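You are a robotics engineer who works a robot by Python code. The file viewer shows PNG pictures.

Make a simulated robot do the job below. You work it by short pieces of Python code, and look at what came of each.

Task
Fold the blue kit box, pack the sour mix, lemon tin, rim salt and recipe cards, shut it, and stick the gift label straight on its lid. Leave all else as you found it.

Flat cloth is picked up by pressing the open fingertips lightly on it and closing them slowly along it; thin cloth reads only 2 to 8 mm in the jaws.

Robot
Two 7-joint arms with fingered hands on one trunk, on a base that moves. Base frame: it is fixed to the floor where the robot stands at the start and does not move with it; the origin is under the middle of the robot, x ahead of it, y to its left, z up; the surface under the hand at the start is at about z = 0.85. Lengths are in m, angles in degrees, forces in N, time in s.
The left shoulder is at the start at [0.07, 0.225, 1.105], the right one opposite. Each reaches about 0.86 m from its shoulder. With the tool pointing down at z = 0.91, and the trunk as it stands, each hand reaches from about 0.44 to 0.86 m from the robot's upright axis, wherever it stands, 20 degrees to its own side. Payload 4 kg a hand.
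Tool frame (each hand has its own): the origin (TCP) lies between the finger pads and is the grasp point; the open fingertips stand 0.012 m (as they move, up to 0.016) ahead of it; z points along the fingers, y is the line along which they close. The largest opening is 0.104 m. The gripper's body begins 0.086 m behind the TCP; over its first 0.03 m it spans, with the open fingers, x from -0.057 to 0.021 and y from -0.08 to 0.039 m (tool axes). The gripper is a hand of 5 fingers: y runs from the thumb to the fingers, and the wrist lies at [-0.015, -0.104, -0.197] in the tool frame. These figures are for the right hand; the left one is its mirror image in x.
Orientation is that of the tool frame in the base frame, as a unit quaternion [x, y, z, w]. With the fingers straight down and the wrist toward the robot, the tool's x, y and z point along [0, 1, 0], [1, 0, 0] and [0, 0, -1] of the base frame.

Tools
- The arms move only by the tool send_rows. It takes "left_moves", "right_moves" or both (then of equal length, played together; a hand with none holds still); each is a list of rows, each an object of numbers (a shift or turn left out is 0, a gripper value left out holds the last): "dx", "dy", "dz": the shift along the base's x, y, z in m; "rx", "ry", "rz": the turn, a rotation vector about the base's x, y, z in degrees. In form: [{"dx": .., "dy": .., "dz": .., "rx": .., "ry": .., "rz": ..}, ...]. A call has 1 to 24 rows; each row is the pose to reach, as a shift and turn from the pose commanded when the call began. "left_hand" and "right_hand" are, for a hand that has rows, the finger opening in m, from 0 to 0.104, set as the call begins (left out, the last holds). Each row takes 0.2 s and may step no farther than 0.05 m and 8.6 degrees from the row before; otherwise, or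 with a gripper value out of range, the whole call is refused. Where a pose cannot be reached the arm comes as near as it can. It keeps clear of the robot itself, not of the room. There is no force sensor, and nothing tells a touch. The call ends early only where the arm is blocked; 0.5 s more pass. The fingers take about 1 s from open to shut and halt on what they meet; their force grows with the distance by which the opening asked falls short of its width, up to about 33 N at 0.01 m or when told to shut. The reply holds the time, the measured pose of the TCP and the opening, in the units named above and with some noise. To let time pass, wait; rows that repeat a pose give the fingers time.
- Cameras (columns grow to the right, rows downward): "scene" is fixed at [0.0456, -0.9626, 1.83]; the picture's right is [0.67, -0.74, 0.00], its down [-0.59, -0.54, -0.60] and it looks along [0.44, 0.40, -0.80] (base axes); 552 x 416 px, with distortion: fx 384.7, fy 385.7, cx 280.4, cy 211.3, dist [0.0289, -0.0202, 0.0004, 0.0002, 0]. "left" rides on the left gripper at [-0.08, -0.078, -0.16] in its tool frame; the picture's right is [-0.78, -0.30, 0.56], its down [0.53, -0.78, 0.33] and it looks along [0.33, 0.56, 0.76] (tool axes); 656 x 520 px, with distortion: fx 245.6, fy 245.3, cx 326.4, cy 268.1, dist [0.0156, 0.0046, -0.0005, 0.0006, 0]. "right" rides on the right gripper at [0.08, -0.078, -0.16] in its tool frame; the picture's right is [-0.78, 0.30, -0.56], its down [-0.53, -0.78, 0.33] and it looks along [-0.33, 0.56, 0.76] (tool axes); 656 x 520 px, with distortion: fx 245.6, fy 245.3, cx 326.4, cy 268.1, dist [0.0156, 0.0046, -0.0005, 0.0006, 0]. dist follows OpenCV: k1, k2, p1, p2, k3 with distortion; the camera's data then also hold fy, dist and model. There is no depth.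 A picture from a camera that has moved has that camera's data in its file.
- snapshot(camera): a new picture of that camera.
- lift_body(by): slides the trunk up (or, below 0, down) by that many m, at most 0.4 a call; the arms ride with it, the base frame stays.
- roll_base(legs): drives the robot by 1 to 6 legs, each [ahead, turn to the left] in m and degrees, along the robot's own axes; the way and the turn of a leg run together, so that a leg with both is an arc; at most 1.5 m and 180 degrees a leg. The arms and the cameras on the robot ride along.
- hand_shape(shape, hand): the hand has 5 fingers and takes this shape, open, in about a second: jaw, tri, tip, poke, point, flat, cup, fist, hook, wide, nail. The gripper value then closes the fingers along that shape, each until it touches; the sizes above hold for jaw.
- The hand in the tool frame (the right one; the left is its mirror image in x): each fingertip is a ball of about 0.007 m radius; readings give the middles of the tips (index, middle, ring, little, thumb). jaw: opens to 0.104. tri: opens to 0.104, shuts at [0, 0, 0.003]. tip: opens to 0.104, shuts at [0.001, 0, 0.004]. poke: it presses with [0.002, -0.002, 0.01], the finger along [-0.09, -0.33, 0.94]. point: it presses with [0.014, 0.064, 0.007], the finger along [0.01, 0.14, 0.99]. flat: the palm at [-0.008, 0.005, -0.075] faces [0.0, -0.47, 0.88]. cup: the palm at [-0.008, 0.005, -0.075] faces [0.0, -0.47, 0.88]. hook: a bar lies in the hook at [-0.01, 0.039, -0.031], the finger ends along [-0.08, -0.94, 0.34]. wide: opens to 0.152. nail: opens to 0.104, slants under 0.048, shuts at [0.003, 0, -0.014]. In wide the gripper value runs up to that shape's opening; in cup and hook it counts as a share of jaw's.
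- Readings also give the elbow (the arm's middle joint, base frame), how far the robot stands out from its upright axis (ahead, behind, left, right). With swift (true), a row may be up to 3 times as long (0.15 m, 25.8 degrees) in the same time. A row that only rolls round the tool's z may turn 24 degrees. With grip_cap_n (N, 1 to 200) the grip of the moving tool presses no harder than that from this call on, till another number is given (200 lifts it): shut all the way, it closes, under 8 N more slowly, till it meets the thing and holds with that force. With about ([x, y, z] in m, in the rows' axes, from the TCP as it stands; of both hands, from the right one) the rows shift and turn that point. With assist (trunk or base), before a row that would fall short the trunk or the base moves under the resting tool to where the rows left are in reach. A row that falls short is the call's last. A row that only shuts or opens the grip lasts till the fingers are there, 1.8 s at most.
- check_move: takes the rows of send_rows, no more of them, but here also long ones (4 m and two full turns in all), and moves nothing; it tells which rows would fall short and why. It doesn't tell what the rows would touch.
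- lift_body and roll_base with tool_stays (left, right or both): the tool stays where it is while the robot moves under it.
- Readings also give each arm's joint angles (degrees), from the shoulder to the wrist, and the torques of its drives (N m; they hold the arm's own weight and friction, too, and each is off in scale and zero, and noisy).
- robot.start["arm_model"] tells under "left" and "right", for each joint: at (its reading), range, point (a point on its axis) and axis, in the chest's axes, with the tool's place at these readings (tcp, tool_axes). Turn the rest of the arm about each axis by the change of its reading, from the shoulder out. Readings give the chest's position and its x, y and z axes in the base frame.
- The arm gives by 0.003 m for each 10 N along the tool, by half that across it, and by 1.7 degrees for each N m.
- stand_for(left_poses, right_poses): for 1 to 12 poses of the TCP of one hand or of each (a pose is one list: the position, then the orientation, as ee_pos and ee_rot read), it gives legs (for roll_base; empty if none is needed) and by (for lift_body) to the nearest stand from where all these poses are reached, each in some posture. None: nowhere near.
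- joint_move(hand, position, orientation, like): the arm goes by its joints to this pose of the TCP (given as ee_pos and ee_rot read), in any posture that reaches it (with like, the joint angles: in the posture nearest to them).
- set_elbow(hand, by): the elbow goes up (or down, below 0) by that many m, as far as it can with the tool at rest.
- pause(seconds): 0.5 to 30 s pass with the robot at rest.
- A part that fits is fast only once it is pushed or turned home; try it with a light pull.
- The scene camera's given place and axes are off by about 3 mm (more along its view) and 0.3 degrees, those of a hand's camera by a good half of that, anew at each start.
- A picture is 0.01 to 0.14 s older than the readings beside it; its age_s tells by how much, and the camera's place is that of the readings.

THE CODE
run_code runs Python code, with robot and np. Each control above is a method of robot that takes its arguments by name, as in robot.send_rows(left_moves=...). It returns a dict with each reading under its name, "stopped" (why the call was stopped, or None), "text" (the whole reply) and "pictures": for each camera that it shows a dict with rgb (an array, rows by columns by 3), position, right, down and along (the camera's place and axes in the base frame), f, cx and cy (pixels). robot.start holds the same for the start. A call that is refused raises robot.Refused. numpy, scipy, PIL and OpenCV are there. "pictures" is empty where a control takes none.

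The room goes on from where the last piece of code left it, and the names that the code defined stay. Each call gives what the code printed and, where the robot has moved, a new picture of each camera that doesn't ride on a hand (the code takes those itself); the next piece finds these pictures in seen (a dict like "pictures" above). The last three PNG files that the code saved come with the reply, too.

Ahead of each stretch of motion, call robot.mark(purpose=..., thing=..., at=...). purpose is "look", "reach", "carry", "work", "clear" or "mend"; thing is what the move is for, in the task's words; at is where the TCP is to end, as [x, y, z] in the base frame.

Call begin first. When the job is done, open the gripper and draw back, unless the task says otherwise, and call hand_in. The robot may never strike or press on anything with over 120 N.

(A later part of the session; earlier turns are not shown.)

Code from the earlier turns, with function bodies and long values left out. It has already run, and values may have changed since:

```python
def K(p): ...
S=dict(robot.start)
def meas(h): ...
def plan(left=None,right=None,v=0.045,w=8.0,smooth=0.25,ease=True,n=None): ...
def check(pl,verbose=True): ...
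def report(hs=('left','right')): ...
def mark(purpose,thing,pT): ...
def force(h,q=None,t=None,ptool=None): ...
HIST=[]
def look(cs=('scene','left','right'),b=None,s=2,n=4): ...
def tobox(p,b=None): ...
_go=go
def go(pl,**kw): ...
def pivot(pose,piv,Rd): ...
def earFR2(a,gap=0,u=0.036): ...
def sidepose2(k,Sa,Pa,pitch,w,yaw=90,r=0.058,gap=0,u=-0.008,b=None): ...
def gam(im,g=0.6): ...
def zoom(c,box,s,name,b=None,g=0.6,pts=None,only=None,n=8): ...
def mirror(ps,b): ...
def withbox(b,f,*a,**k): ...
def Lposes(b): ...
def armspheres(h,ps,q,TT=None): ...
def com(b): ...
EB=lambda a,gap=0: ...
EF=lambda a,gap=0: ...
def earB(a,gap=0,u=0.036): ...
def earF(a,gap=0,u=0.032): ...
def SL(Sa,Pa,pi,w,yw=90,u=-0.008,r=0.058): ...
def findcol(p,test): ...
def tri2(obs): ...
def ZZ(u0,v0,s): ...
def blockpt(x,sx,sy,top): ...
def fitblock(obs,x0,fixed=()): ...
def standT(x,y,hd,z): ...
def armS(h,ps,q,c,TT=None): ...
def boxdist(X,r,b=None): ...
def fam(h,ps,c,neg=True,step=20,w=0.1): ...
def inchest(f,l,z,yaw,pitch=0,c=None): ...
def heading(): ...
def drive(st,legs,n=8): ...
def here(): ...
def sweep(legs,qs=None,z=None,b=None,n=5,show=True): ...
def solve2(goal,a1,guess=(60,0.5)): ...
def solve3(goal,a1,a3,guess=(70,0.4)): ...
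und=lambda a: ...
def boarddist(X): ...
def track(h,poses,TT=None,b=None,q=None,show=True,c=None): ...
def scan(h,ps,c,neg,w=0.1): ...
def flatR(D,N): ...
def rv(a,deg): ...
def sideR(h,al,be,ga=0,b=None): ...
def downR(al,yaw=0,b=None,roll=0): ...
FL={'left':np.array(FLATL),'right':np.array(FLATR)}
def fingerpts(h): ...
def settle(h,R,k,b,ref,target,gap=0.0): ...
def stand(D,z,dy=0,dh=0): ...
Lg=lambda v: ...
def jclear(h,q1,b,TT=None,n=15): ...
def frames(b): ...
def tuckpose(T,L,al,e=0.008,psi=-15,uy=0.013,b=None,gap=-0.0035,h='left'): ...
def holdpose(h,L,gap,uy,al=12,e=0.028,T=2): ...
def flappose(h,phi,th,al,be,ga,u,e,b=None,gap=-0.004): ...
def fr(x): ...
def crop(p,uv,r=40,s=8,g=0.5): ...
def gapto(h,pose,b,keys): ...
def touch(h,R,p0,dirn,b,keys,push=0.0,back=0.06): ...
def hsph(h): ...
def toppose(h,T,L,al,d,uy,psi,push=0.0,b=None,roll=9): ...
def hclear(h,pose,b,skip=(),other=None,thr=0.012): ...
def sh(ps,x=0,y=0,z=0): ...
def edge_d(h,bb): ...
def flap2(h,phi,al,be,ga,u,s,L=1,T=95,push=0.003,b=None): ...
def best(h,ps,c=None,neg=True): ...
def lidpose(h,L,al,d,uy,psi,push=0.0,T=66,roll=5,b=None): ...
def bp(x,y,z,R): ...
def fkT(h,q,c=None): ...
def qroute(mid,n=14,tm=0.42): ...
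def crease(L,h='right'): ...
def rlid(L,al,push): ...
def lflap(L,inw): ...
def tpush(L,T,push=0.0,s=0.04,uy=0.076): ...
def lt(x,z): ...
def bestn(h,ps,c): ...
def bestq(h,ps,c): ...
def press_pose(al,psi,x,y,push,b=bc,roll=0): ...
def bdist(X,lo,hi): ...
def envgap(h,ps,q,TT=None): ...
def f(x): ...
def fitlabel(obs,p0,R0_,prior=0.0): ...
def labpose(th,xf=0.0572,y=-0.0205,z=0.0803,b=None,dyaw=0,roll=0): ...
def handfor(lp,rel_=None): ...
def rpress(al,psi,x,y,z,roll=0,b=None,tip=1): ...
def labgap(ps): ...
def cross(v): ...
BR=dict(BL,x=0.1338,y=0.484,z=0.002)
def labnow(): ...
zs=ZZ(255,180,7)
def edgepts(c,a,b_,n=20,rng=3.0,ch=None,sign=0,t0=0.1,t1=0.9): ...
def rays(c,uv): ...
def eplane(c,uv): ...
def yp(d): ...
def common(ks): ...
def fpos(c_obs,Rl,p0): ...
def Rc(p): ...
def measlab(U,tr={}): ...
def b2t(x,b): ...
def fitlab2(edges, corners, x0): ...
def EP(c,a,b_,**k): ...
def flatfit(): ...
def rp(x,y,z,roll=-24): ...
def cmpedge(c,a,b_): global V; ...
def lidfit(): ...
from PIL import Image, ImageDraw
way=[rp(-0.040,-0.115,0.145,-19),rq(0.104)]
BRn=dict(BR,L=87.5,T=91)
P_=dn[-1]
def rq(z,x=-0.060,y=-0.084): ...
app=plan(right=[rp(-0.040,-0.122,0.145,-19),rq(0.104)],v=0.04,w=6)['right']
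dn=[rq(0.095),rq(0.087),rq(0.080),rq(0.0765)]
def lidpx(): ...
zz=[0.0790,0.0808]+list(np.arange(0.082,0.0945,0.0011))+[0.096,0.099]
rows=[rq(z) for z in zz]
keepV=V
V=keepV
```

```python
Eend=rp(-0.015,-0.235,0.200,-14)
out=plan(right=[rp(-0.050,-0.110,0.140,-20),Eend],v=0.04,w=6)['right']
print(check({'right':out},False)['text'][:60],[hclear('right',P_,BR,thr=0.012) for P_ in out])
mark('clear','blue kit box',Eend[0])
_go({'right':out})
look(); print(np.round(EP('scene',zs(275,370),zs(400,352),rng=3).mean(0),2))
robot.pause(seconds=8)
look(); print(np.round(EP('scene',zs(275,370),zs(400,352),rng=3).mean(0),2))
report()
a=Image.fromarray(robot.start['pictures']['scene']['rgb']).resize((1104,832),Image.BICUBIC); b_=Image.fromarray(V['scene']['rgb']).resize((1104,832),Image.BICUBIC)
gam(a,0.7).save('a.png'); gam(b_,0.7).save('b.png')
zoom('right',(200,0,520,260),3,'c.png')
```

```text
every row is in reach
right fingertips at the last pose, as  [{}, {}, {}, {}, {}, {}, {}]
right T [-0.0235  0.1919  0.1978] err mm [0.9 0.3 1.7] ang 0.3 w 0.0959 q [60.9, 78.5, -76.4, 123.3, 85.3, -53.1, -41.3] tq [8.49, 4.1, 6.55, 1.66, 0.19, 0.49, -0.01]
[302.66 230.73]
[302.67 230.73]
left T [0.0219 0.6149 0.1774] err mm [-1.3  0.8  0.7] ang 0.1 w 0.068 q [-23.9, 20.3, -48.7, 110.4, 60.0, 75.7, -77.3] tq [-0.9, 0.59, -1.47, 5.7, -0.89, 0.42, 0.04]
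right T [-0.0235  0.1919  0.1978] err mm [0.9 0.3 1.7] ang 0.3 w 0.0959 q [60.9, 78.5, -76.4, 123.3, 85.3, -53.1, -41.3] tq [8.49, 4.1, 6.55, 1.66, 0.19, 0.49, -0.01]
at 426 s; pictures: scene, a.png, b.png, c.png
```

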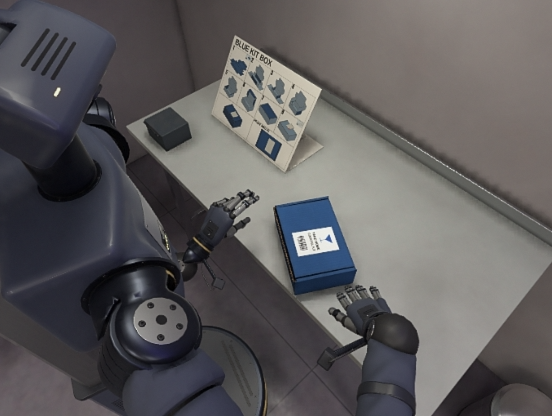

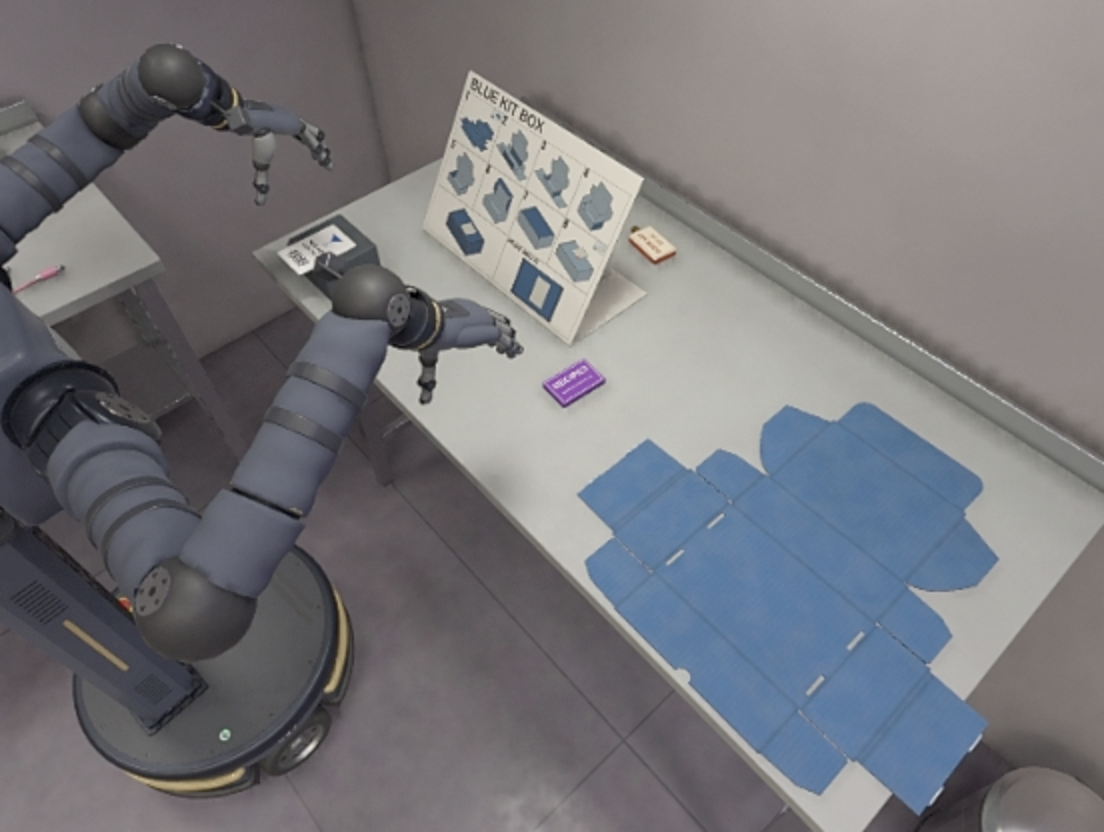

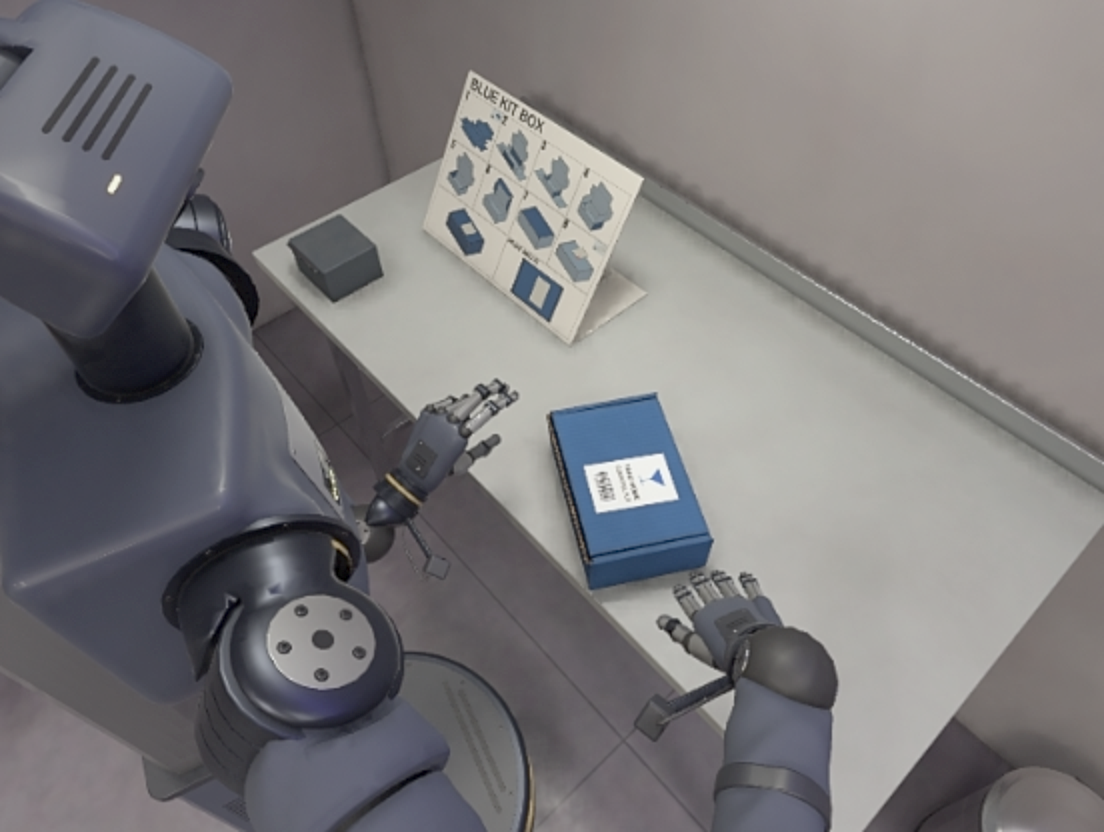

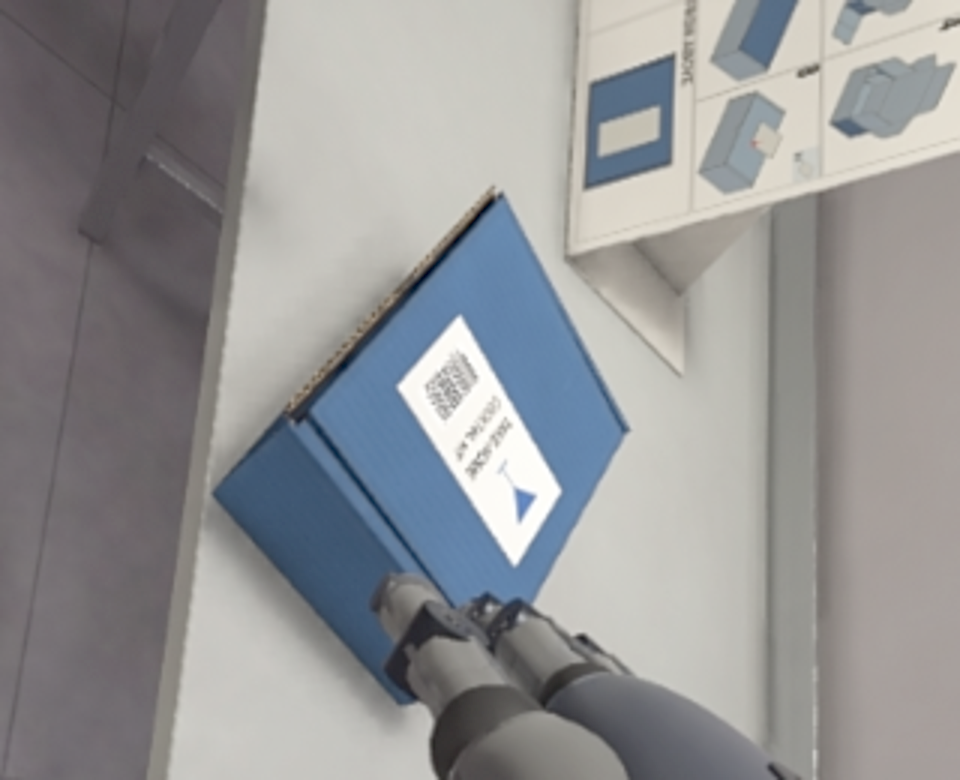

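Request:
hand_in()

```text
Handed in.
```

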